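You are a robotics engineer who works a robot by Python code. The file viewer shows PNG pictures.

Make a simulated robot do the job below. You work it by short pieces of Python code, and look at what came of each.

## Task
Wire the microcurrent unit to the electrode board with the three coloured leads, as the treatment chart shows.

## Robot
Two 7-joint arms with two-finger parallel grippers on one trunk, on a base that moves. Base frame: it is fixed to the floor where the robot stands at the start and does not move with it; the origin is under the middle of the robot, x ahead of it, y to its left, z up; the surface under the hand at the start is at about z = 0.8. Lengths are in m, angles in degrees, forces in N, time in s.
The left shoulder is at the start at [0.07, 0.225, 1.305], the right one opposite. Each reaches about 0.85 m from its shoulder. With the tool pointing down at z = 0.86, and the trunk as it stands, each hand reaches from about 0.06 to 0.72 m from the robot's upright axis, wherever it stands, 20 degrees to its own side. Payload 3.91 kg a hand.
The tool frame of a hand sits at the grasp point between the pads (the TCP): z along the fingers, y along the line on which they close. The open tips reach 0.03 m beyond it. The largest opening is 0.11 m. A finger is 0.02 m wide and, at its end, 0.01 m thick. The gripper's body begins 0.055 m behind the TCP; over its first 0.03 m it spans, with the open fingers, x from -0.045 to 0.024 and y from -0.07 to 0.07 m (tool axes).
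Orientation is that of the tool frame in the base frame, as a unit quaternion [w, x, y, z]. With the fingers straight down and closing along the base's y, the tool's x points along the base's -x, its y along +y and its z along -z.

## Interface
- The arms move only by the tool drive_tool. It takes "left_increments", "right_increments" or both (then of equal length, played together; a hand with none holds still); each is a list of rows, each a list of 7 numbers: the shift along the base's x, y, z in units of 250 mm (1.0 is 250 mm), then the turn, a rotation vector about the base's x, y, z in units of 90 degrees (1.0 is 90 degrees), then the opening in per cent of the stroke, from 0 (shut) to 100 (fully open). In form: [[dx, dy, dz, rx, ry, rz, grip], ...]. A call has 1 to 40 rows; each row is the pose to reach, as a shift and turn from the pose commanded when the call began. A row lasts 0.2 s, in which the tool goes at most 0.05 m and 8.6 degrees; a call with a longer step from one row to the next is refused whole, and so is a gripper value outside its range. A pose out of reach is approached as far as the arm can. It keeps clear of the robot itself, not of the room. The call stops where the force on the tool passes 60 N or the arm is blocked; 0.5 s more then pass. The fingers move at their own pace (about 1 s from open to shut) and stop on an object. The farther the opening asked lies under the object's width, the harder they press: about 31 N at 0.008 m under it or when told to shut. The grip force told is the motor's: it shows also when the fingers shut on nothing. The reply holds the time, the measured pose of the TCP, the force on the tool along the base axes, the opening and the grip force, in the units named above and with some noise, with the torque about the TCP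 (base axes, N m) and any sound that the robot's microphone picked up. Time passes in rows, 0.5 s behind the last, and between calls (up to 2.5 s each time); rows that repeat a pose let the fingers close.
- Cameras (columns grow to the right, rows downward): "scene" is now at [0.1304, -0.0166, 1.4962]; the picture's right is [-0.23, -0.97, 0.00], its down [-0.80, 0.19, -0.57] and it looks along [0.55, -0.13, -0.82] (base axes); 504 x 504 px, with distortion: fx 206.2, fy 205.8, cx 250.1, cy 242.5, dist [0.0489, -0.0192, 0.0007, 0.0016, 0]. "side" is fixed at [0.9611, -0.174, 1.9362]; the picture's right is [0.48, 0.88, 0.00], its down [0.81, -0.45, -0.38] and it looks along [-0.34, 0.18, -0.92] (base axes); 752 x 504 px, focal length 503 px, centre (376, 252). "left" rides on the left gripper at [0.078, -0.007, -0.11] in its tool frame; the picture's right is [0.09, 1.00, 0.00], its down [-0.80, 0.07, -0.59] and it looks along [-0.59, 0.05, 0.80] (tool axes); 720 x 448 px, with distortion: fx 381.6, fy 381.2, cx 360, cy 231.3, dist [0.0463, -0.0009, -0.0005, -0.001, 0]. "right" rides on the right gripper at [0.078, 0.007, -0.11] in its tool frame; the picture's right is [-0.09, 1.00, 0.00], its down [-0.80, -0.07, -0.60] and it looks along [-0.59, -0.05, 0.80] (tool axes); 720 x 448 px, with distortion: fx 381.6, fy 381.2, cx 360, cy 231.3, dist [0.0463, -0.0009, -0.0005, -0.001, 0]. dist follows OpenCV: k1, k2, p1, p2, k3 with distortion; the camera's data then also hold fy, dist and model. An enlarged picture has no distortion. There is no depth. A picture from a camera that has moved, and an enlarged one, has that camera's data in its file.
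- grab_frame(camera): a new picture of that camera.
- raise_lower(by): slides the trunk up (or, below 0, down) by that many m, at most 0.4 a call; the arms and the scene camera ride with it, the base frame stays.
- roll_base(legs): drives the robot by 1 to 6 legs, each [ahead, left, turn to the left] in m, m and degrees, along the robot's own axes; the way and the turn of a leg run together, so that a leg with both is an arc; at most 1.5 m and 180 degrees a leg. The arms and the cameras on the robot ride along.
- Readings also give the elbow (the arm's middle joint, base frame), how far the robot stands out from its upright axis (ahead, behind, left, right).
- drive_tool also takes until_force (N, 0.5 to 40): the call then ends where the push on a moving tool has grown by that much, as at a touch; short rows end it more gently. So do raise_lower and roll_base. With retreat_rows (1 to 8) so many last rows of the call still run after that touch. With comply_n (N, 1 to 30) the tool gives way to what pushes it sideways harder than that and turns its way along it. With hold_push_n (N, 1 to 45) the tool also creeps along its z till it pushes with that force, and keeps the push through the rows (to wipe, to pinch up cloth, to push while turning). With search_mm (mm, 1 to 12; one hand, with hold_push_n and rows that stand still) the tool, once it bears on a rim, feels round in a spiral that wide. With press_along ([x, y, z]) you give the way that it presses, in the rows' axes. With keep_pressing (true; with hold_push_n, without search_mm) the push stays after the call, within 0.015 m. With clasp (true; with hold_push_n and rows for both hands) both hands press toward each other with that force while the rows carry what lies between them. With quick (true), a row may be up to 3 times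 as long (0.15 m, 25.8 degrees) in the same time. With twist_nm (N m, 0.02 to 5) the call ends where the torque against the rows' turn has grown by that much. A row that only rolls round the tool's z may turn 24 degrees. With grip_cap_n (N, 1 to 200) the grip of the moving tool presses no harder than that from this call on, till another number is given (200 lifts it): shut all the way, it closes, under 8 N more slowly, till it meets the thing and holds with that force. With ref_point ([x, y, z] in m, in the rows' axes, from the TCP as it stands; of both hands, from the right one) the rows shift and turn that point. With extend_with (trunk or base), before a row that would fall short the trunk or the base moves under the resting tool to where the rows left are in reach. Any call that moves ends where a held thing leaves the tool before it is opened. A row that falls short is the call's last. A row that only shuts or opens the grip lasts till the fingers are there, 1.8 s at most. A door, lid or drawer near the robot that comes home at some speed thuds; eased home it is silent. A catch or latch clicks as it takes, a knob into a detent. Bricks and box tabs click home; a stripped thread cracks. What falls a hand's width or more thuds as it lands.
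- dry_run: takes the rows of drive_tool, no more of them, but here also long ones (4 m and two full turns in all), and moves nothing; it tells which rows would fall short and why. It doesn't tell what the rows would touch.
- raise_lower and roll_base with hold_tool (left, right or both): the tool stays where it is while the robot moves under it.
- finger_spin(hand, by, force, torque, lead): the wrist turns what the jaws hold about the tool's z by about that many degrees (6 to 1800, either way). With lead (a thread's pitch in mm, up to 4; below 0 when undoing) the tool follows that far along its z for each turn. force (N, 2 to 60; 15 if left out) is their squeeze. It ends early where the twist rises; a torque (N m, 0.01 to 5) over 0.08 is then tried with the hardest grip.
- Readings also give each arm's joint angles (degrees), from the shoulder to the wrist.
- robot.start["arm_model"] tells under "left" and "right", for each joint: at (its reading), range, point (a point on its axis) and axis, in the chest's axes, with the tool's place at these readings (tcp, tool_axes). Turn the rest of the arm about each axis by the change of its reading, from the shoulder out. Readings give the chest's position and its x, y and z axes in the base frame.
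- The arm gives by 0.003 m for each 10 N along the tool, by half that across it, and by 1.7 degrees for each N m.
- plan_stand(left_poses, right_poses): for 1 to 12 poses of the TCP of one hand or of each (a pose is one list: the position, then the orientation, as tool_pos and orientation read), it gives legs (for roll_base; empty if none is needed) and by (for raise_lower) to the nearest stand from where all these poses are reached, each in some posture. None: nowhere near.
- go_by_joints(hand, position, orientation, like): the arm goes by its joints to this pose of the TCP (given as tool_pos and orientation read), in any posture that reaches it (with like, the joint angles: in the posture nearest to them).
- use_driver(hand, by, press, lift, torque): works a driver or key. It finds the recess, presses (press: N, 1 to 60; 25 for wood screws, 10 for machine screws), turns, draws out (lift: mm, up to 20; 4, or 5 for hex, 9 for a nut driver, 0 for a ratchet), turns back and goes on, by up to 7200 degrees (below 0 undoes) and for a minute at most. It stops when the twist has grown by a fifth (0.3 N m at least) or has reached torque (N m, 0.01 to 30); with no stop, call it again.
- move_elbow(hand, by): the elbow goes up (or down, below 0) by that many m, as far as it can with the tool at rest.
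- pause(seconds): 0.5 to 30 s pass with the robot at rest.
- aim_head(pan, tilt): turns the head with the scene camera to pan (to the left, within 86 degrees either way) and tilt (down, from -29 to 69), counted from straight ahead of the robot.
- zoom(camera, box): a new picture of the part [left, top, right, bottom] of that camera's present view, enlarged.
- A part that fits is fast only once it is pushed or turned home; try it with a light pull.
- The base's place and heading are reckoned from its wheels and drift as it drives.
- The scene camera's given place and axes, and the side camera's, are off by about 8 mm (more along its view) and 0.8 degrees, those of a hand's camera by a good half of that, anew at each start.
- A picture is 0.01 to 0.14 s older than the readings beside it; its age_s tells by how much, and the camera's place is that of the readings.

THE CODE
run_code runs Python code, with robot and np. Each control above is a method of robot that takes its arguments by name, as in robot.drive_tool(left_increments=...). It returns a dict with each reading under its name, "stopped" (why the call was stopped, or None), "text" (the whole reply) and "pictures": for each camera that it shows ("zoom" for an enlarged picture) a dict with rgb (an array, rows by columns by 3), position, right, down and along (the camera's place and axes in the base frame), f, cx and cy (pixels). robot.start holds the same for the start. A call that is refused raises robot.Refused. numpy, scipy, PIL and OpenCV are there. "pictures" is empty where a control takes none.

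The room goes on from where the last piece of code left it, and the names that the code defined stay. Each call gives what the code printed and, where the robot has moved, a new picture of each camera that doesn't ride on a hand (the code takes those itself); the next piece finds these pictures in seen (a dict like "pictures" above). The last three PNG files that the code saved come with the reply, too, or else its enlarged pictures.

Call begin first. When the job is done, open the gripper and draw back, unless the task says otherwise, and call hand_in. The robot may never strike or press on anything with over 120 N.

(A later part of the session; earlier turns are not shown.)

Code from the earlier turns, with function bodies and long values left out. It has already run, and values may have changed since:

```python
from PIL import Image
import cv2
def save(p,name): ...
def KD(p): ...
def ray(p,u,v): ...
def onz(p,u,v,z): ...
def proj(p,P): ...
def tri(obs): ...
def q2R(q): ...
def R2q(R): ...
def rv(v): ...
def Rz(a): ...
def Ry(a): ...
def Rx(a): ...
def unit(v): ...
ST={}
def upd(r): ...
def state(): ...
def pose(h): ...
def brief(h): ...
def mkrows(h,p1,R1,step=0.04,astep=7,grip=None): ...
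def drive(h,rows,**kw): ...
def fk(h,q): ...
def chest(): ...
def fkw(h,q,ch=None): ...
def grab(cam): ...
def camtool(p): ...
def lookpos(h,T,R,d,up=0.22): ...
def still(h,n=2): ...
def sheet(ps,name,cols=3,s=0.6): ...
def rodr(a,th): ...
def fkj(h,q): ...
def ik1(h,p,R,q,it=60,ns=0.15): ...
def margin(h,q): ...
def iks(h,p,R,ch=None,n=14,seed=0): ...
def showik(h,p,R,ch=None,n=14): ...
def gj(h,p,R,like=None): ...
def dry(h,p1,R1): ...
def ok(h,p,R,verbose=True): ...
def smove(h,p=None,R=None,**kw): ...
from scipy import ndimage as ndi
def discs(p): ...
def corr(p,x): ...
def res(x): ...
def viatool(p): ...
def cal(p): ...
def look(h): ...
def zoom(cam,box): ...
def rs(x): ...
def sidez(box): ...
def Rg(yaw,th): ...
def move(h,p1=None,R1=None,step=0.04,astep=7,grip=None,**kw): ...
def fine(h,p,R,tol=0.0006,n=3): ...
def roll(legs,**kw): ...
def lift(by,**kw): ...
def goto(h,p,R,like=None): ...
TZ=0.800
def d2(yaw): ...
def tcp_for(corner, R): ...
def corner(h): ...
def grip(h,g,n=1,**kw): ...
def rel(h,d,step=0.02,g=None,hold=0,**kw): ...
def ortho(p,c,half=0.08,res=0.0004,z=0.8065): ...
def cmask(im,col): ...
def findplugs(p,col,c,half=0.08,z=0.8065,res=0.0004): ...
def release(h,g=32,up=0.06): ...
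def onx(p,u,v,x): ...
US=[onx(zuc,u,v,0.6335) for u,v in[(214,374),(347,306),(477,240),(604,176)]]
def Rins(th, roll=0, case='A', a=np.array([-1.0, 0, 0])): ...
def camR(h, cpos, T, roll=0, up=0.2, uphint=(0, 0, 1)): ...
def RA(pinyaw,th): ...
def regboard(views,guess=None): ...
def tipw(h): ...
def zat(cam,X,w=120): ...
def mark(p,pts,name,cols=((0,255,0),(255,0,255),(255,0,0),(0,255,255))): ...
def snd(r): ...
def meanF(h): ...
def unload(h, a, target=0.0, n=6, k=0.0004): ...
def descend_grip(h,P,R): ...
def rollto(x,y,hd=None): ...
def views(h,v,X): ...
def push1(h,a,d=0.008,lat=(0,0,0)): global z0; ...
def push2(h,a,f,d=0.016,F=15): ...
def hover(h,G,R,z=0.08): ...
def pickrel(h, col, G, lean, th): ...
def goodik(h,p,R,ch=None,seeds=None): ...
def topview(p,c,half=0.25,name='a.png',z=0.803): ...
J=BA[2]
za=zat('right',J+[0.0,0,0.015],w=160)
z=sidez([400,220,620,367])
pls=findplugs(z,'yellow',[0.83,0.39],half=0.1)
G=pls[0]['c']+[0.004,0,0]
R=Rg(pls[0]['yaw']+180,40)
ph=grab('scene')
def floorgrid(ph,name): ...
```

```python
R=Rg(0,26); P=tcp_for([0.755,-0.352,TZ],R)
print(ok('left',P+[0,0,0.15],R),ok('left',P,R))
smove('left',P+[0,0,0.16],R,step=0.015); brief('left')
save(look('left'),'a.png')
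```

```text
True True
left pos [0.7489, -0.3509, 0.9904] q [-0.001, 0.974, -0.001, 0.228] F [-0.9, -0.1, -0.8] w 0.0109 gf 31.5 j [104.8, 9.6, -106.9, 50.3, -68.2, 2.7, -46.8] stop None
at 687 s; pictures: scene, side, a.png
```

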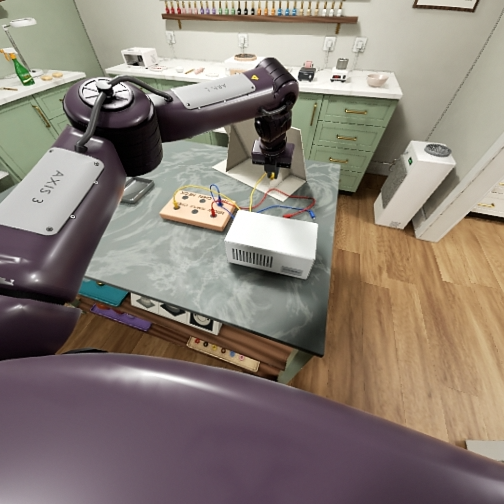

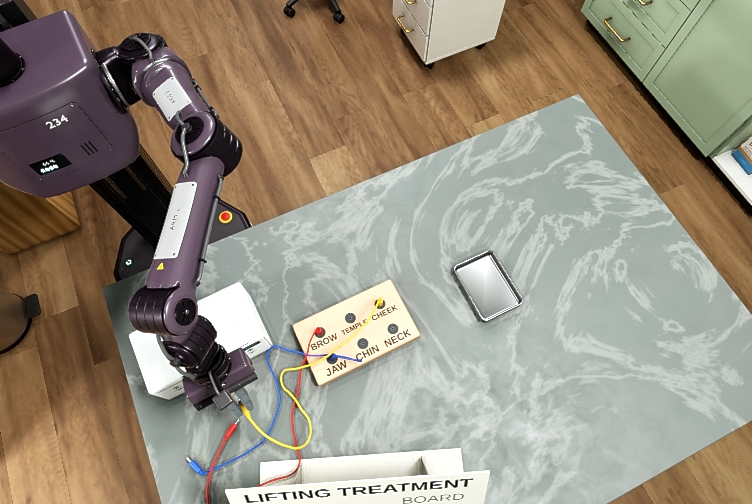

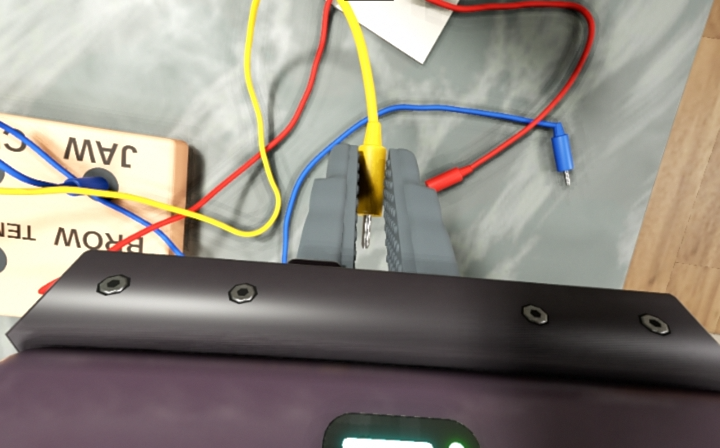

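```python
smove('left',P+[0,0,0.010],R,step=0.004,until_force=4); brief('left')
release('left',up=0.0); rel('left',[0,0,0.17],step=0.012)
save(look('left'),'b.png')
smove('left',[0.60,-0.32,1.10],Rg(0,42)); brief('left')
topview(sidez([110,280,440,503]),[0.76,-0.30])
```

```text
left pos [0.751, -0.3535, 0.8418] q [-0.001, 0.975, -0.001, 0.224] F [0.7, -0.3, -0.1] w 0.0109 gf 31.1 j [91.1, 6.7, -113.1, 45.5, -54.5, -1.1, -46.1] stop None
down True [ 0.7551 -0.3519  0.8051]
left pos [0.5987, -0.3218, 1.0977] q [0.001, 0.934, -0.003, 0.358] F [-0.3, 1.2, 0.3] w 0.0357 gf 0.0 j [126.7, 35.9, -105.5, 108.4, -73.4, -10.0, -18.2] stop None
at 705 s; pictures: scene, side, b.png, a.png
```

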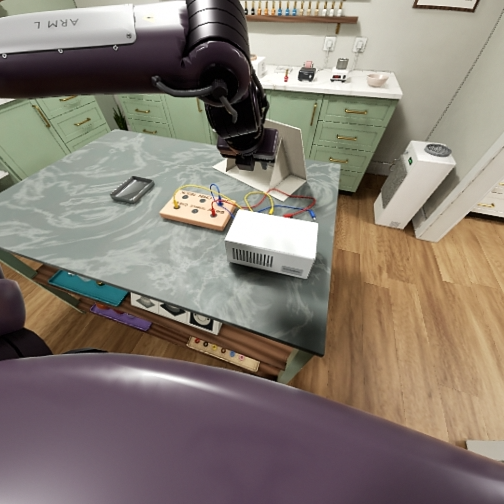

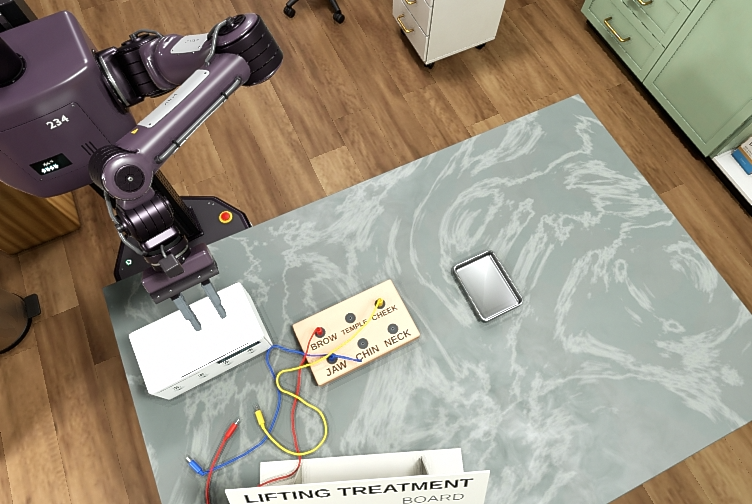

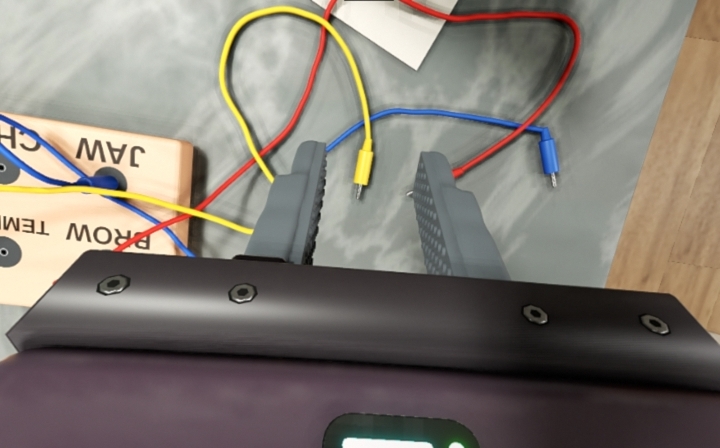

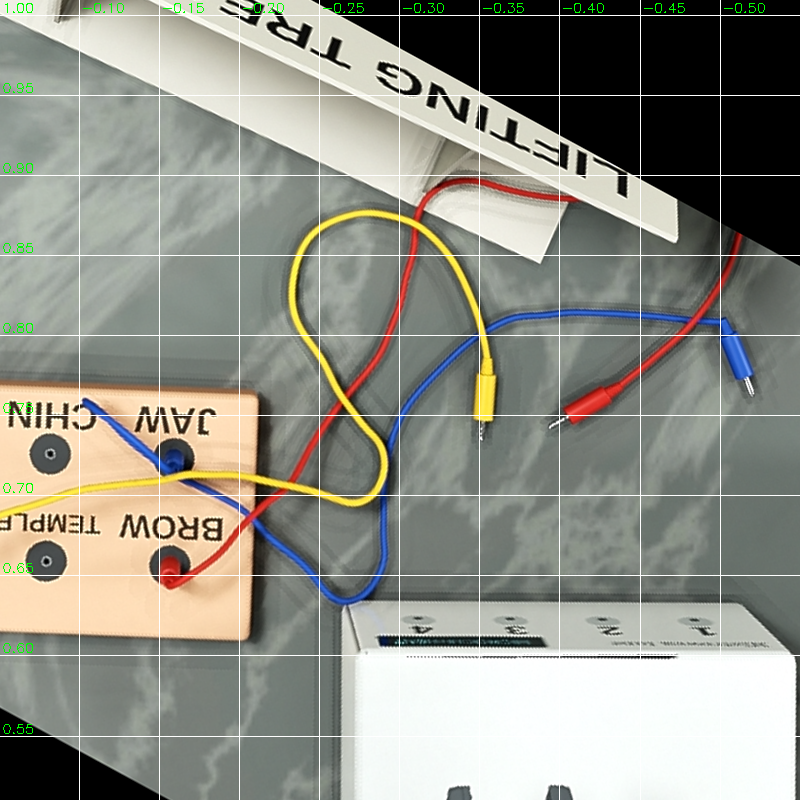

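```python
lift(1.36-ST['chest position'][2])
bx,by,bh=ST['robot x, y, heading']
smove('left',[bx+0.48,by+0.27,1.25],Rg(0,50)); smove('right',[bx+0.48,by-0.30,1.25],Rg(0,50)); brief('left');brief('right'); print(ST['stands out'])
r=roll([[0,0,90]])
for xy in((0.02,-0.70),(0.13,-0.86)):
    if r['stopped']: break
    r=rollto(*xy)
robot.aim_head(pan=-86,tilt=55); ph=grab('scene'); floorgrid(ph,'a.png')
robot.aim_head(pan=-35,tilt=50)
```

```text
None [0.0302, -0.4426, 1.3595]
left pos [0.5125, -0.1659, 1.2508] q [0.002, 0.907, -0.001, 0.422] F [-0.1, -0.8, 0.0] w 0.0357 gf 0.0 j [128.5, 81.6, -111.2, 137.3, -67.9, -24.6, -38.6] stop None
right pos [0.5067, -0.7362, 1.2525] q [0.0, 0.905, 0.0, 0.425] F [-0.1, -0.7, 0.0] w 0.0353 gf 0.1 j [93.2, 86.0, -74.1, 136.8, -69.6, -24.2, -44.3] stop None
[0.513, 0.265, 0.588, 0.591]
None [0.027, -0.4399, 93.1] [0.513, 0.265, 0.588, 0.591]
None [0.0154, -0.6968, 93.1] [0.512, 0.265, 0.588, 0.591]
None [0.1349, -0.8646, 93.3] [0.512, 0.265, 0.587, 0.592]
at 724 s; pictures: scene, side, a.png
```

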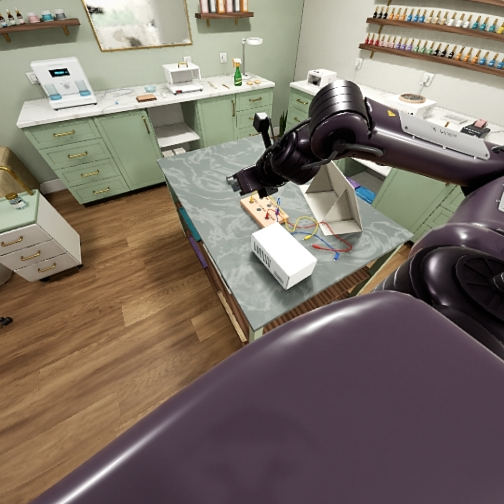

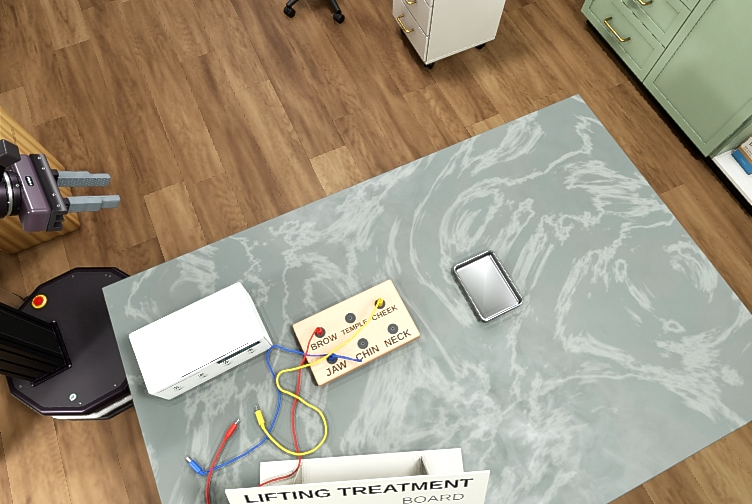

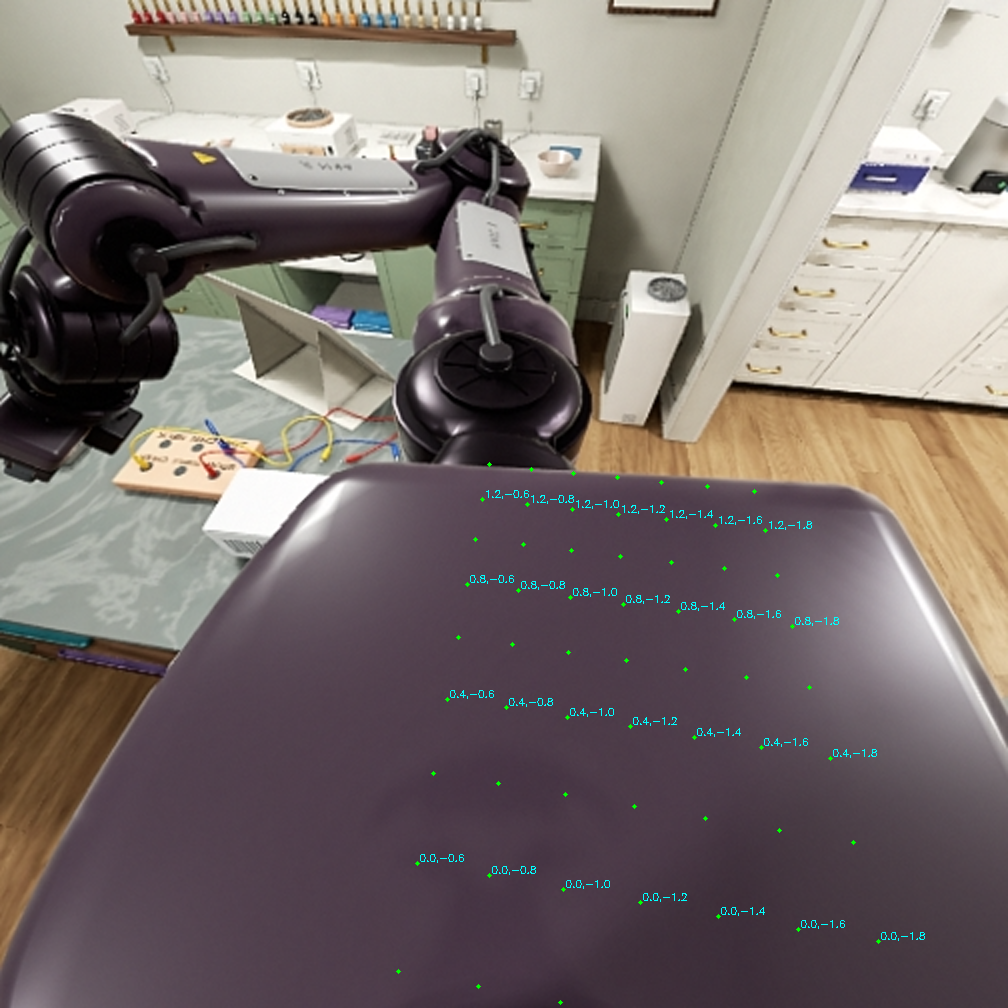

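```python
ps=seen['scene']; print('corner',onz(ps,251,329,0.8),'far corner',onz(ps,412,236,0.8),'left corner',onz(ps,156,155,0.8))
PK={'yellow':([0.76,-0.353],180),'red':([0.757,-0.418],123),'blue':([0.785,-0.51],-160)}
SK={'yellow':3,'red':2,'blue':0}
for bx in(0.42,0.5,0.58):
 for cz in(1.25,1.33):
  ch=(np.array([bx,-0.90,cz]),Rz(90)); o=[]
  for c in PK:
    for P_,R in((tcp_for([*PK[c][0],TZ],RA(PK[c][1],22)),RA(PK[c][1],22)),(tcp_for([0.67,US[SK[c]][1],0.83],RA(180,22)),RA(180,22))):
        s=goodik('right',P_,R,ch,seeds=[[76,55,-95,90,-55,10,40]])
        if s:
            pts=fkw('right',s[0],ch)[2]; seg=np.array([pts[i]+(pts[i+1]-pts[i])*t for i in(3,4,5) for t in np.linspace(0,1,8)])
            edge=np.array([[0.887,-0.395,1.08]])+np.linspace(0,1,20)[:,None]*np.array([0.174,0.377,0])
            o.append((round(margin('right',s[0])),round(np.linalg.norm(seg[:,None]-edge[None],axis=2).min(),2),round(s[0][6])))
        else: o.append(None)
  print(bx,cz,o)
```

```text
corner [ 0.3039 -0.539   0.8   ] far corner [ 1.1964 -0.574   0.8   ] left corner [0.3683 0.8718 0.8   ]
0.42 1.25 [(20, np.float64(0.06), 11), (20, np.float64(0.14), 21), (36, np.float64(0.12), 72), (21, np.float64(0.13), 26), (17, np.float64(0.09), -5), (23, np.float64(0.15), 32)]
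0.42 1.33 [(25, np.float64(0.07), 3), (24, np.float64(0.16), 12), (44, np.float64(0.12), 64), (25, np.float64(0.13), 18), (24, np.float64(0.09), -10), (28, np.float64(0.15), 24)]
0.5 1.25 [(22, np.float64(0.04), 21), (22, np.float64(0.12), 29), (33, np.float64(0.11), 81), (23, np.float64(0.11), 36), (20, np.float64(0.09), 8), (24, np.float64(0.14), 43)]
0.5 1.33 [(25, np.float64(0.04), 12), (24, np.float64(0.13), 19), (42, np.float64(0.11), 69), (26, np.float64(0.12), 26), (25, np.float64(0.08), 0), (29, np.float64(0.14), 32)]
0.58 1.25 [(24, np.float64(0.02), 30), (23, np.float64(0.1), 36), (30, np.float64(0.1), 89), (24, np.float64(0.09), 43), (22, np.float64(0.08), 19), (25, np.float64(0.13), 53)]
0.58 1.33 [(26, np.float64(0.03), 19), (25, np.float64(0.12), 25), (40, np.float64(0.1), 73), (26, np.float64(0.1), 32), (26, np.float64(0.08), 10), (28, np.float64(0.13), 40)]
at 724 s; pictures: none, as the robot has not moved
```

```python
CH0=np.array([[0.887,-0.395,1.08],[1.061,-0.018,1.075]])
def chartgap(h,q,ch=None,E=None):
    E=CH0 if E is None else E
    p,R,pts=fkw(h,q,ch); pts=np.vstack([pts,p]); seg=np.array([pts[i]+(pts[i+1]-pts[i])*t for i in(2,3,4,5,6) for t in np.linspace(0,1,10)])
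    edge=E[0]+np.linspace(0,1,30)[:,None]*(E[1]-E[0])
    return float(np.linalg.norm(seg[:,None]-edge[None],axis=2).min())
for bx in(0.36,0.42,0.5):
 for cz in(1.28,1.34):
  ch=(np.array([bx,-0.90,cz]),Rz(90)); o=[]
  for c in PK:
    for P_,R in((tcp_for([*PK[c][0],TZ],RA(PK[c][1],6)),RA(PK[c][1],6)),(tcp_for([0.67,US[SK[c]][1],0.83],RA(180,6)),RA(180,6))):
        s=goodik('right',P_,R,ch,seeds=[[76,55,-95,90,-55,10,40]])
        o.append((round(margin('right',s[0])),round(chartgap('right',s[0],ch),2)) if s else None)
  print(bx,cz,o)
rollto(0.27,-0.89); rollto(0.43,-0.885,91.3)
robot.aim_head(pan=-25,tilt=55)
```

```text
0.36 1.28 [(18, 0.12), (16, 0.21), (22, 0.12), (17, 0.19), (20, 0.13), (18, 0.21)]
0.36 1.34 [(21, 0.12), (19, 0.22), (27, 0.11), (20, 0.19), (26, 0.13), (23, 0.2)]
0.42 1.28 [(18, 0.11), (16, 0.19), (21, 0.11), (17, 0.18), (20, 0.13), (18, 0.2)]
0.42 1.34 [(21, 0.11), (18, 0.2), (26, 0.11), (20, 0.18), (25, 0.13), (22, 0.19)]
0.5 1.28 [(19, 0.09), (16, 0.17), (20, 0.1), (18, 0.16), (19, 0.12), (18, 0.18)]
0.5 1.34 [(21, 0.09), (18, 0.19), (24, 0.1), (20, 0.17), (24, 0.12), (21, 0.18)]
None [0.2753, -0.8887, 93.0] [0.513, 0.265, 0.587, 0.593]
None [0.4292, -0.8868, 91.5] [0.513, 0.265, 0.586, 0.593]
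at 730 s; pictures: scene, side
```

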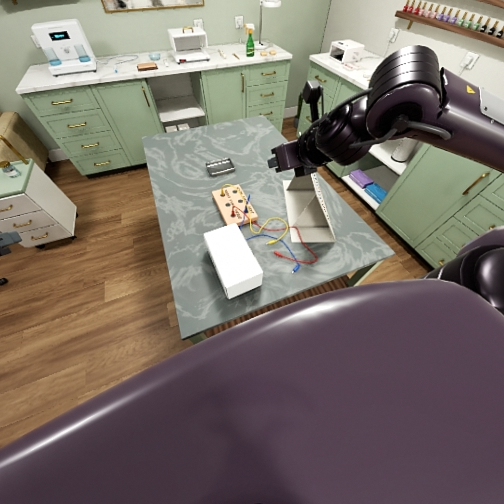

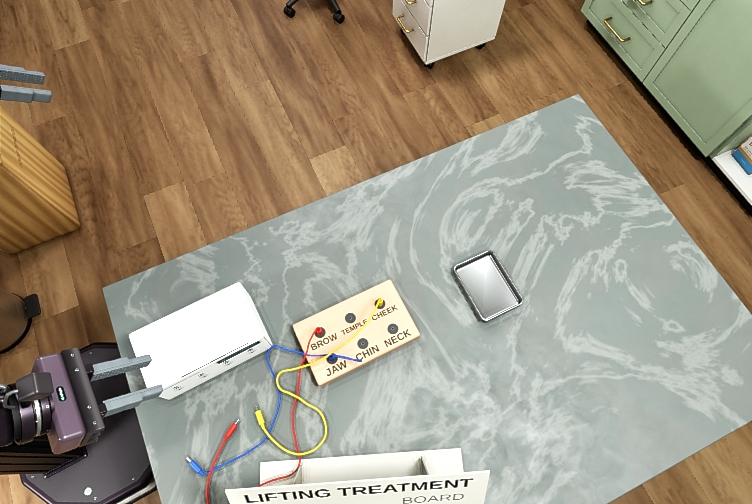

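```python
lift(1.34-ST['chest position'][2])
R=RA(180,0); smove('right',[0.68,-0.50,1.16],R); brief('right'); print(chartgap('right',ST['right_joint angles']))
pA=look('right'); save(pA,'a.png')
R=RA(180,6); smove('right',[0.72,-0.50,1.02],R); brief('right'); print(chartgap('right',ST['right_joint angles']))
pB=look('right'); save(pB,'b.png')
ps=cal(grab('right'))
zs_=zoom('scene',[190,160,350,320]); save(zs_,'c.png')
```

```text
None [0.4304, -0.8851, 1.3413]
right pos [0.6794, -0.4991, 1.1587] q [0.0, 1.0, 0.0, 0.002] F [-0.1, 1.1, -1.0] w 0.0353 gf 0.1 j [140.9, 58.2, -131.1, 127.2, -78.9, 21.8, 63.1] stop None
0.2463171310230583
right pos [0.718, -0.5042, 1.0215] q [0.002, 0.999, 0.001, -0.054] F [0.5, 0.3, 0.2] w 0.0353 gf 0.2 j [114.7, 72.2, -129.6, 121.2, -68.2, 2.4, 47.5] stop None
0.19543453026407237
at 736 s; pictures: scene, side, a.png, b.png, c.png
```

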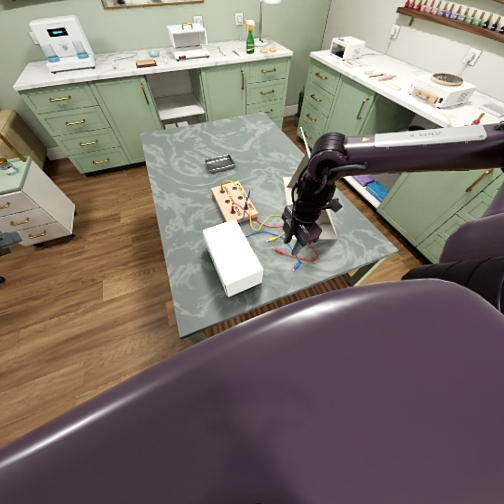

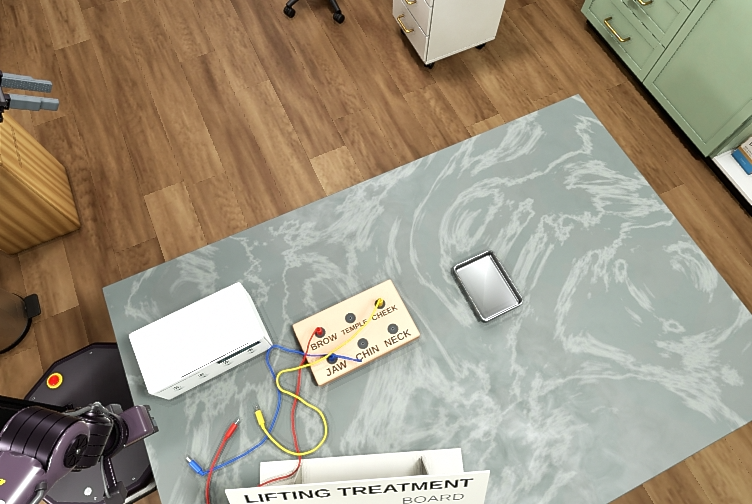

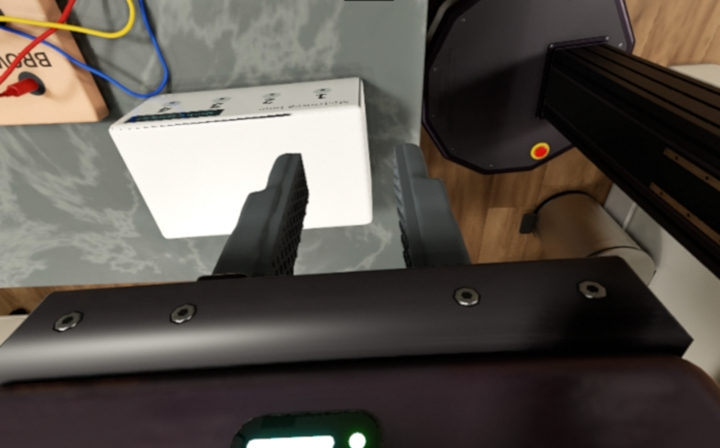

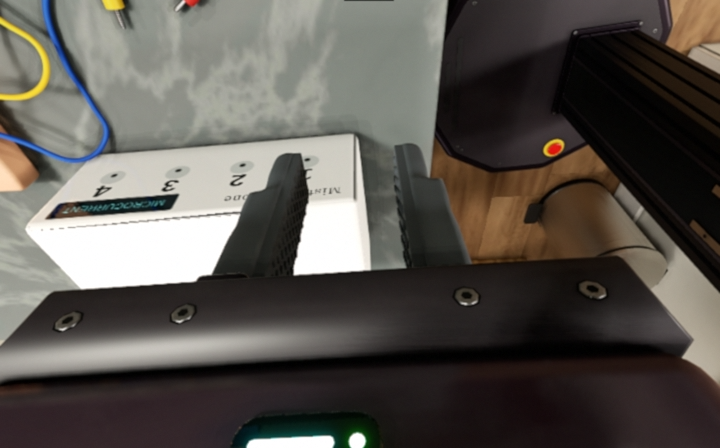

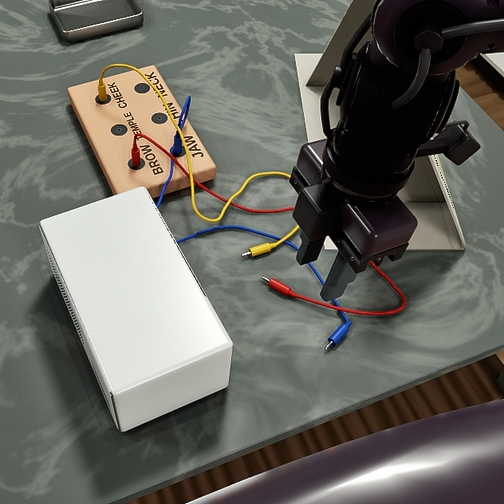

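```python
c1=onz(pB,357,134,0.8); c2=onz(pB,88,157,0.8); print(c1,c2)
print('top',tri([(pA,361,105),(pB,357,197)]),tri([(pA,110,129),(pB,27,227)]))
print('s',[tri([(pA,*a),(pB,*b)]) for a,b in(((321,90),(310,161)),((270,94),(242,166)),((222,99),(178,172)),((174,104),(114,177)))])
o1=np.array([0.6328,-0.5121,0.8]); o2=np.array([0.6325,-0.2648,0.8])
dth=np.degrees(np.arctan2(*(c2-c1)[1::-1])-np.arctan2(*(o2-o1)[1::-1])); print(dth)
def W(X): return (np.array(X)-o1)@Rz(dth).T+c1
CH=W(CH0); print(CH)
VU=[]
grip('right',100)
for p,R in(([0.72,-0.42,0.92],RA(180,8)),([0.72,-0.35,0.93],RA(180,8)),([0.71,-0.49,0.90],RA(180,15))):
    smove('right',p,R,step=0.02); print(ST['right_joint angles'],chartgap('right',ST['right_joint angles'],E=CH)); VU.append(look('right'))
for i,p in enumerate(VU): save(p,'abc'[i]+'.png')
```

```text
[ 0.6264 -0.5001  0.8   ] [ 0.6249 -0.2399  0.8   ]
top (array([ 0.63  , -0.4995,  0.9011]), [0.0002, 0.0002]) (array([ 0.6272, -0.2494,  0.9039]), [0.0006, 0.0006])
s [(array([ 0.6319, -0.458 ,  0.8485]), [0.0021, 0.0021]), (array([ 0.6324, -0.4009,  0.8485]), [0.0009, 0.0009]), (array([ 0.6321, -0.3472,  0.8502]), [0.0002, 0.0002]), (array([ 0.6312, -0.2927,  0.8498]), [0.0011, 0.0011])]
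0.25960418180578093
[[ 0.88   -0.3818  1.08  ]
 [ 1.0523 -0.004   1.075 ]]
[90.8, 56.1, -122.9, 93.0, -52.7, 5.6, 37.7] 0.13784136492840934
[90.5, 45.9, -121.5, 77.3, -54.8, 13.3, 35.5] 0.13960667777849217
[88.7, 67.4, -126.2, 105.7, -44.7, 2.0, 35.8] 0.1647373983795117
at 744 s; pictures: scene, side, a.png, b.png, c.png
```

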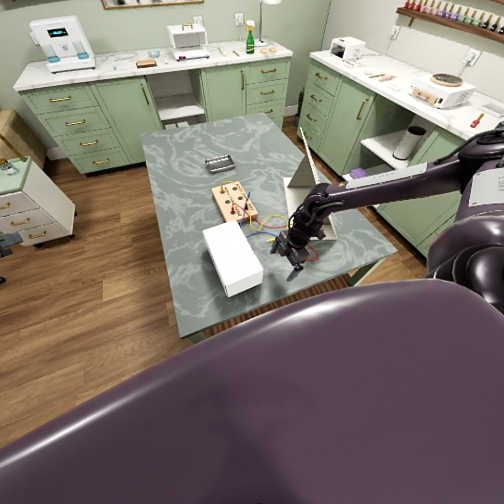

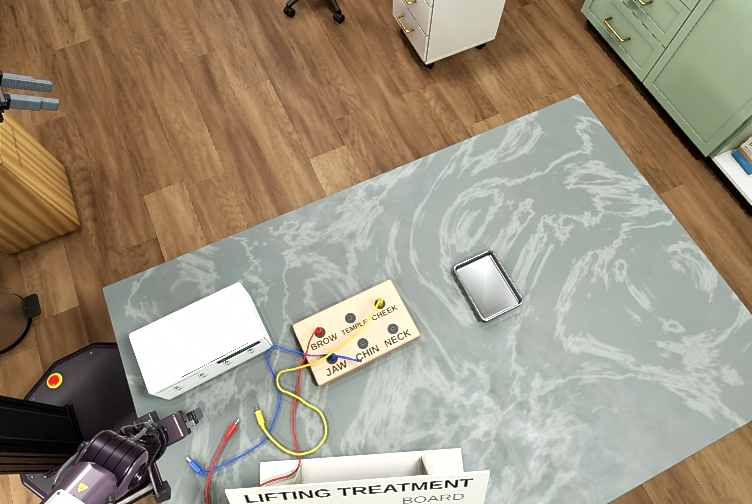

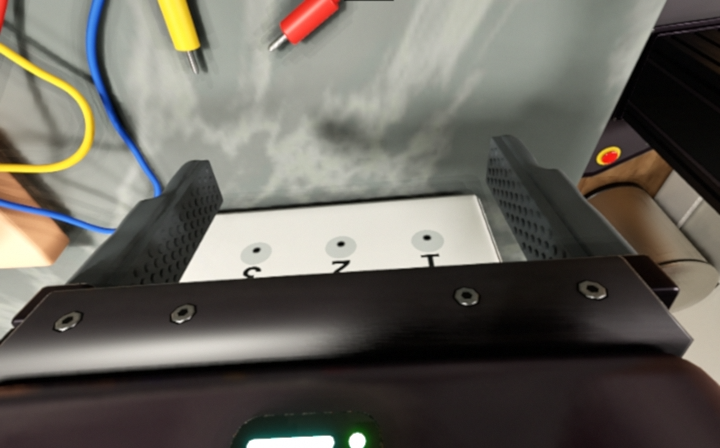

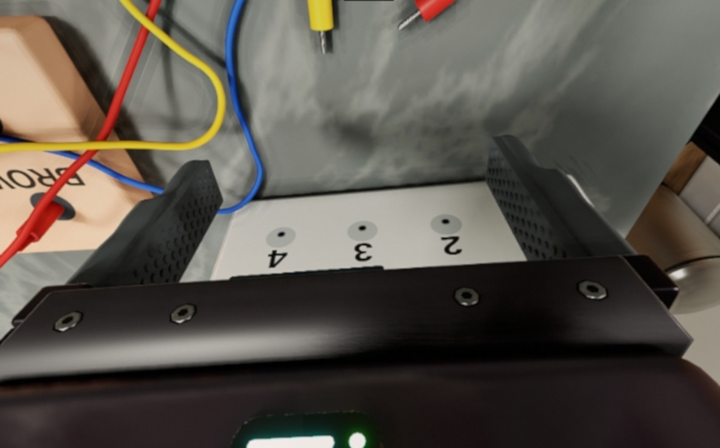

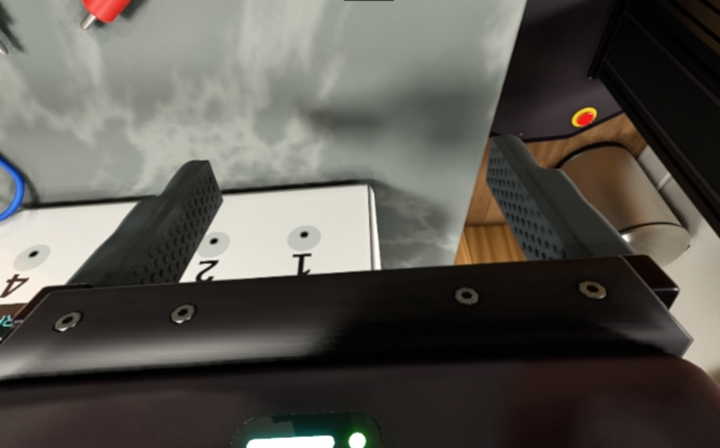

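```python
def dark(p,u,v,r=5):
    g=np.asarray(p['rgb']).astype(float).mean(2); u=int(u);v=int(v); w=g[v-r:v+r+1,u-r:u+r+1]; m=np.clip(w.min()+0.5*(np.median(w)-w.min())-w,0,None)
    cy,cx=ndi.center_of_mass(m); return u-r+cx,v-r+cy
O={0:[(VU[0],427,238),(VU[2],304,234),(pA,321,90)],1:[(VU[0],340,244),(VU[1],445,221),(VU[2],213,241),(pB,242,166),(pA,270,94)],2:[(VU[0],256,250),(VU[1],362,228),(pB,178,172),(pA,222,99)],3:[(VU[1],281,235),(VU[2],33,254),(pB,114,177),(pA,174,104)]}
U=[]
for k in O:
    X,e=tri([(p,*dark(p,u,v)) for p,u,v in O[k]]); U.append(X); print(k+1,X,e)
U=np.array(U); dU=unit(U[3]-U[0]); print(dU,np.degrees(np.arctan2(dU[1],dU[0])))
for p,a,b in((VU[0],(218,212),(476,195)),(VU[1],(250,200),(486,181)),(VU[2],(25,208),(370,184))):
    e=onz(p,*a,0.8)-onz(p,*b,0.8); print(onz(p,*b,0.8),np.degrees(np.arctan2(e[1],e[0])))
for cp in([0.66,-0.68,0.98],[0.66,-0.66,1.0],[0.68,-0.64,0.95],[0.65,-0.62,1.05],[0.67,-0.70,0.92]):
  for uh in((0,0,1),(0,0,-1),(1,0,0),(-1,0,0)):
    p,R=camR('left',np.array(cp),U[2]+[0.01,0,0],uphint=uh); s=goodik('left',p,R)
    if s: print(cp,uh,p,np.round(R[:,2],2),[(np.round(q),round(margin('left',q))) for q in s[:1]])
```

```text
1 [ 0.6294 -0.4563  0.8477] [0.0018, 0.0008, 0.0013]
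2 [ 0.6319 -0.4017  0.8494] [0.0005, 0.0009, 0.0011, 0.0017, 0.0021]
3 [ 0.6316 -0.3463  0.8489] [0.0005, 0.0006, 0.0014, 0.0014]
4 [ 0.6327 -0.2917  0.8502] [0.0, 0.0008, 0.0011, 0.0009]
[0.02   0.9997 0.0146] 88.85608658934841
[ 0.6214 -0.5012  0.8   ] 89.2485332585071
[ 0.6239 -0.4419  0.8   ] 89.99045627565182
[ 0.6211 -0.4975  0.8   ] 89.84023187323736
[0.66, -0.68, 0.98] (0, 0, -1) [ 0.6529 -0.5484  0.954 ] [-0.04  0.69 -0.73] [(array([ 41., -16., -99.,  78.,   0., -96.,  95.]), 7)]
[0.66, -0.66, 1.0] (0, 0, -1) [ 0.6526 -0.5308  0.9642] [-0.04  0.63 -0.78] [(array([ 38., -15., -92.,  78.,  -1., -95.,  89.]), 8)]
[0.66, -0.66, 1.0] (1, 0, 0) [ 0.6292 -0.5422  0.9434] [ 0.38  0.83 -0.4 ] [(array([  72.,  -21., -131.,   89.,  -28.,  -82., -113.]), 2)]
[0.68, -0.64, 0.95] (0, 0, -1) [ 0.6629 -0.5083  0.9299] [-0.09  0.71 -0.69] [(array([  41.,  -21., -101.,   64.,    6.,  -90.,   93.]), 2)]
[0.65, -0.62, 1.05] (0, 0, -1) [ 0.6464 -0.4994  0.991 ] [-0.01  0.48 -0.88] [(array([ 32., -16., -76.,  79.,   1., -96.,  71.]), 7)]
[0.65, -0.62, 1.05] (1, 0, 0) [ 0.6229 -0.5139  0.9722] [ 0.4   0.74 -0.54] [(array([  76.,  -10., -120.,   97.,  -29.,  -70., -119.]), 13)]
at 744 s; pictures: none, as the robot has not moved
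```

```python
U=np.array([[0.6312,-0.4563,0.849],[0.6314,-0.4014,0.849],[0.6316,-0.3464,0.849],[0.6318,-0.2915,0.8492]])
print(onz(VU[0],198,71,0.8065),onz(VU[1],324,51,0.8065))
TH=6
def hoverU(G,yaw,z=0.05):
    R=RA(yaw,TH); Cn=np.array([G[0],G[1],0])-0.0115*d2(yaw); P=tcp_for([Cn[0],Cn[1],TZ],R)
    smove('right',P+[0,0,z],R,step=0.015); print(ST['right_joint angles'],'gap',round(chartgap('right',ST['right_joint angles'],E=CH),3)); return P,R
G=W([0.76,-0.353,0.8]); print(G)
smove('right',[0.72,-0.40,0.92],RA(180,TH),grip=32)
P,R=hoverU(G,180)
p1=look('right'); save(p1,'a.png'); print(findplugs(p1,'yellow',G))
zq=zat('right',[G[0],G[1],0.8065],w=200); save(zq,'b.png')
```

```text
[ 0.7311 -0.3359  0.8065] [ 0.7319 -0.3351  0.8065]
[ 0.7528 -0.3404  0.8   ]
[83.8, 42.4, -122.6, 65.7, -50.9, 15.2, 29.8] gap 0.109
[{'c': array([ 0.7579, -0.338 ,  0.8065]), 'front': array([ 0.7406, -0.3369,  0.8065]), 'yaw': 176.3871885512945, 'L': 0.035604867231308644, 'W': 0.012892424492302046}]
at 749 s; pictures: scene, side, a.png, b.png
```

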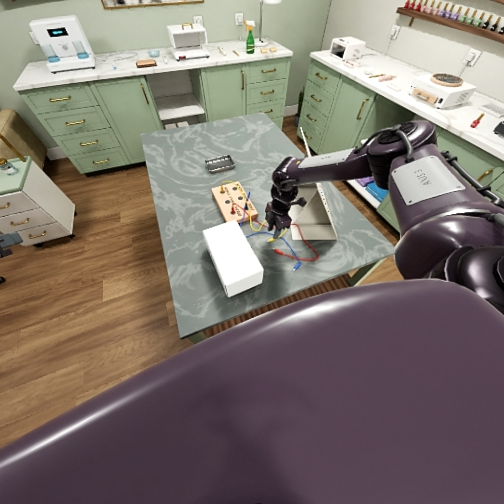

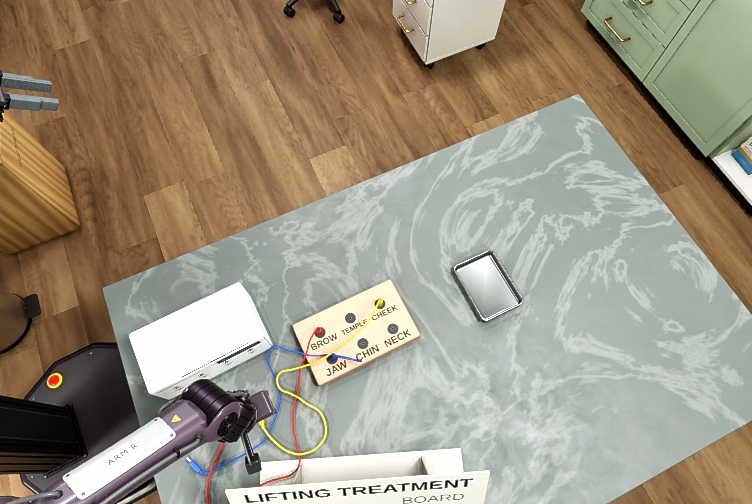

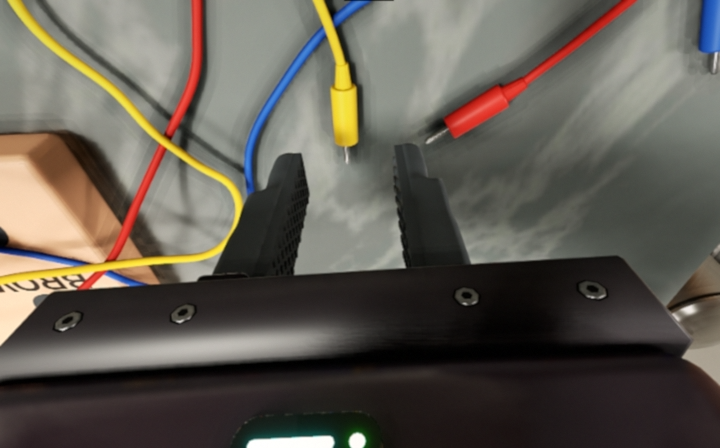

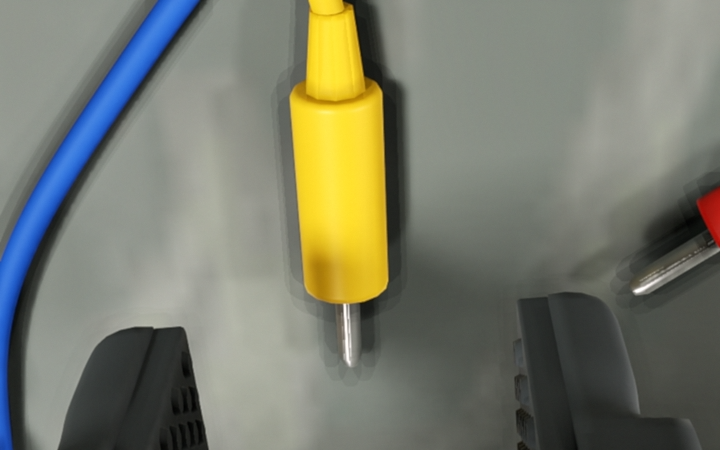

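```python
def gripU(z,tip,rear,op=23):
    global TIPU
    t=onz(z,*tip,0.8065); b=onz(z,*rear,0.8065); yaw=np.degrees(np.arctan2(*(t-b)[1::-1])); print('tip',t,'yaw',yaw,'len',np.linalg.norm(t-b))
    R=RA(yaw,TH); Cn=t-(0.0135+0.0255)*d2(yaw); P=tcp_for([Cn[0],Cn[1],TZ],R)
    smove('right',P+[0,0,0.03],R,step=0.01,grip=op); descend_grip('right',P,R)
    p,R=pose('right'); TIPU=R.T@(np.array([t[0],t[1],0.8065])-p); print(TIPU); TIPU[1]=0
gripU(zq,(350,364),(337,90))
save(look('right'),'b.png')
rel('right',[0,0,0.045],step=0.01)
AU=d2(179.8); RU=RA(179.8,TH)
def tipU(): p,R=pose('right'); return p+R@TIPU
J=U[3]
smove('right',J-AU*0.05-RU@TIPU,RU,step=0.012); smove('right',J-AU*0.012-RU@TIPU,RU,step=0.004,until_force=4); brief('right')
def viewU(name='a.png'):
    z=zat('right',J-AU*0.012,w=150); mark(z,[J,tipU()],name); return z
zq=viewU()
```

```text
tip [ 0.7299 -0.3361  0.8065] yaw 175.79377458335654 len 0.042229906658331
touch True [ 0.7693 -0.3389  0.8015]
grip 0.0104 30.8
[-0.0284  0.0011  0.0286]
right pos [0.6774, -0.2923, 0.8754] q [0.0, 0.999, -0.001, -0.052] F [0.1, 0.2, -0.2] w 0.0104 gf 31.1 j [80.1, 26.8, -119.8, 51.4, -53.3, 18.2, 33.3] stop None
a.png [[375.9, 312.0], [367.5, 210.7]]
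at 761 s; pictures: scene, side, b.png, a.png
```

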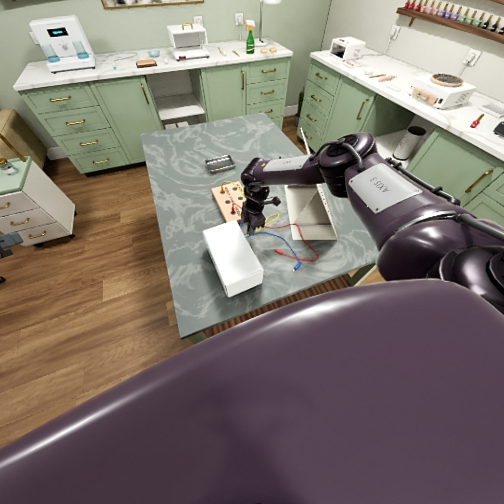

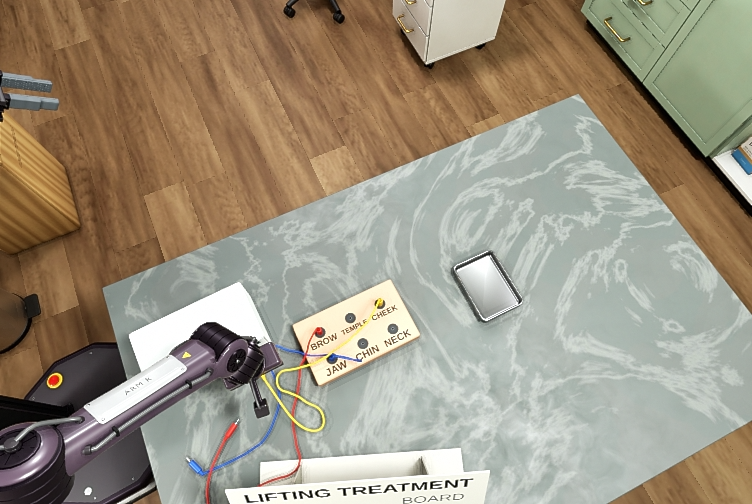

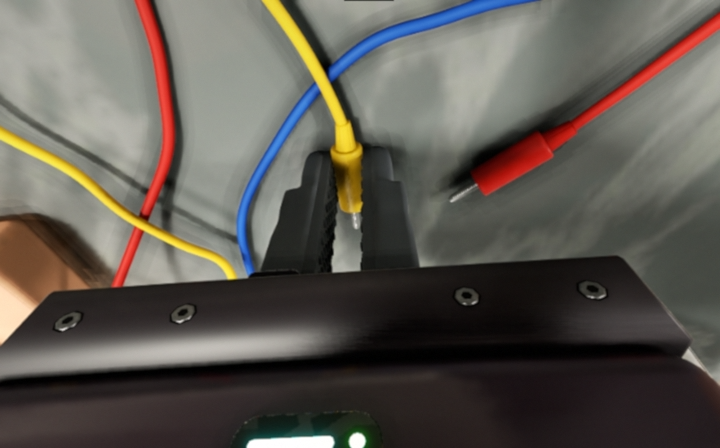

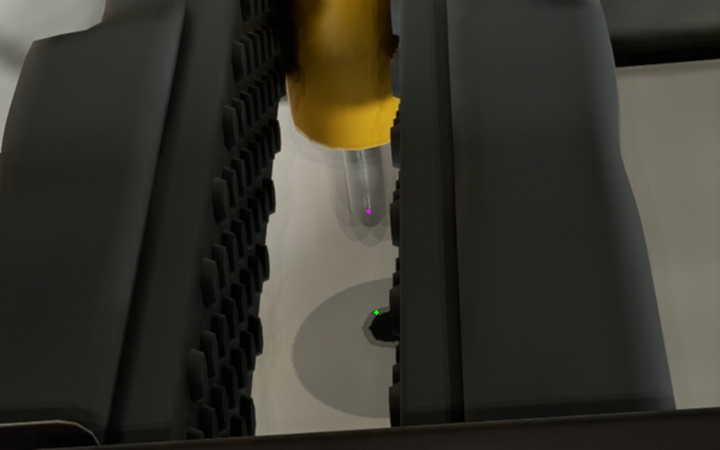

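```python
def offs(z,tip,hole,xf):
    p,R=z['tool']; o,d=ray(z,*tip); zt=(p+R@TIPU)[2]; T=o+d*(zt-o[2])/d[2]
    H=onx(z,*hole,xf); print('tip',T,'hole',H,'d',H-T); return H-T
d=offs(zq,(370,221),(388,326),0.6318)
rel('right',d-AU*0.003,step=0.003,hold=2,until_force=3); print(ST['stopped'])
zq=viewU()
```

```text
tip [ 0.6452 -0.2922  0.8501] hole [ 0.6318 -0.2927  0.8513] d [-0.0134 -0.0005  0.0012]
None
a.png [[372.2, 318.4], [372.2, 287.5]]
at 763 s; pictures: scene, side, a.png
```

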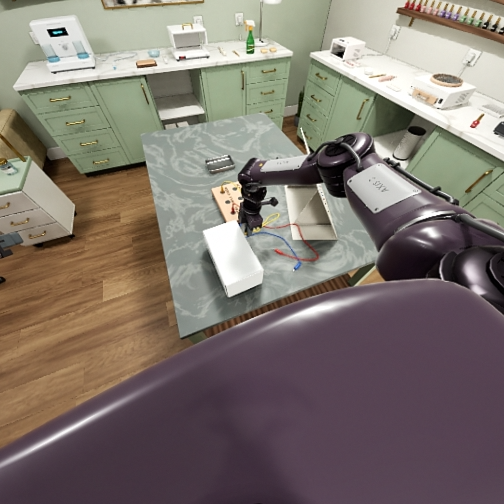

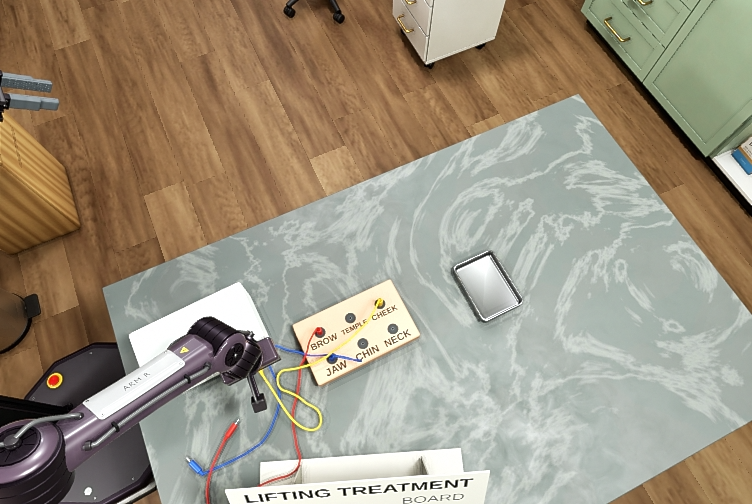

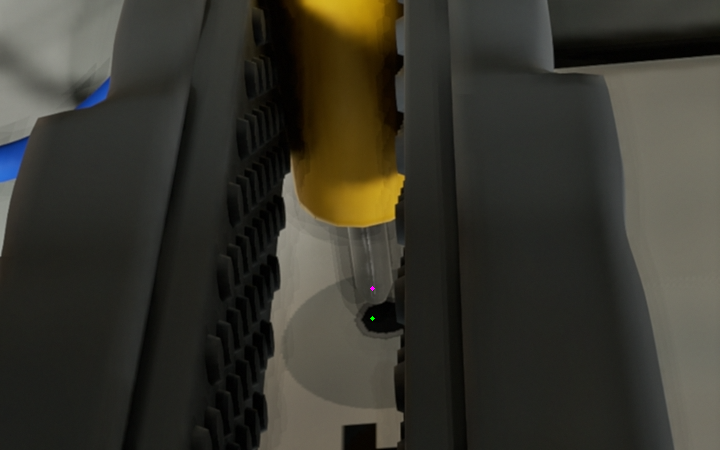

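```python
d=offs(zq,(374,298),(385,318),0.6318)
good,f=push1('right',AU,d=0.008,lat=[0,d[1],0.5*d[2]])
zq=viewU()
```

```text
tip [ 0.6357 -0.2921  0.8505] hole [ 0.6318 -0.2928  0.8493] d [-0.0039 -0.0007 -0.0012]
start None [-0.0063  0.001  -0.0001] [ 1.94  1.31 -0.81] []
a.png [[376.0, 325.3], [381.8, 340.3]]
at 767 s; pictures: scene, side, a.png
```

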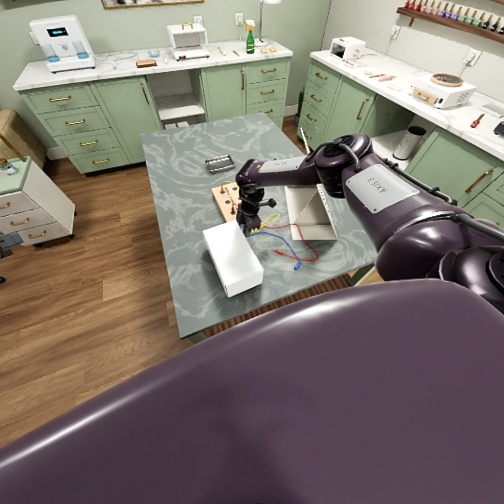

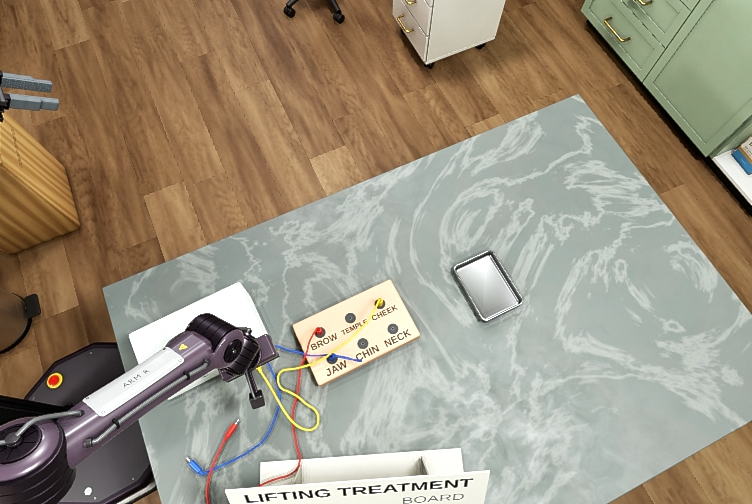

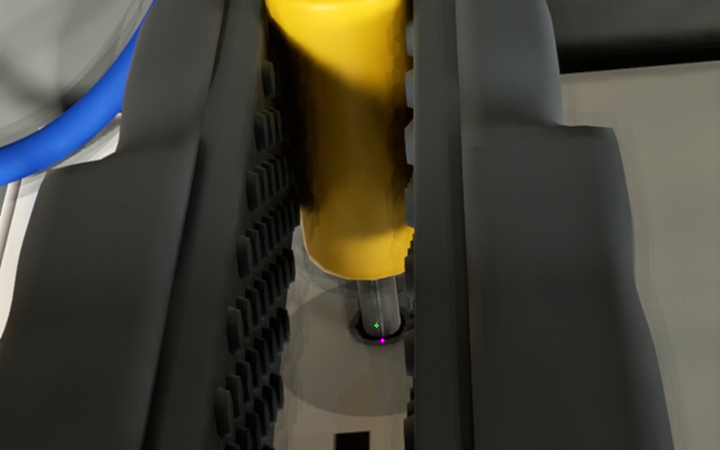

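```python
ub=zoom('side',[110,260,290,410])
r=push2('right',AU,f,d=0.015,F=14)
ua=zoom('side',[110,260,290,410])
Image.fromarray((0.5*np.asarray(ub['rgb'])+0.5*np.asarray(ua['rgb'])).astype(np.uint8)).save('b.png')
zq=viewU()
```

```text
home None [-0.0147  0.      0.    ] [12.04  0.65 -0.34] []
a.png [[377.5, 335.2], [401.0, 412.3]]
at 771 s; pictures: scene, side, b.png, a.png
```

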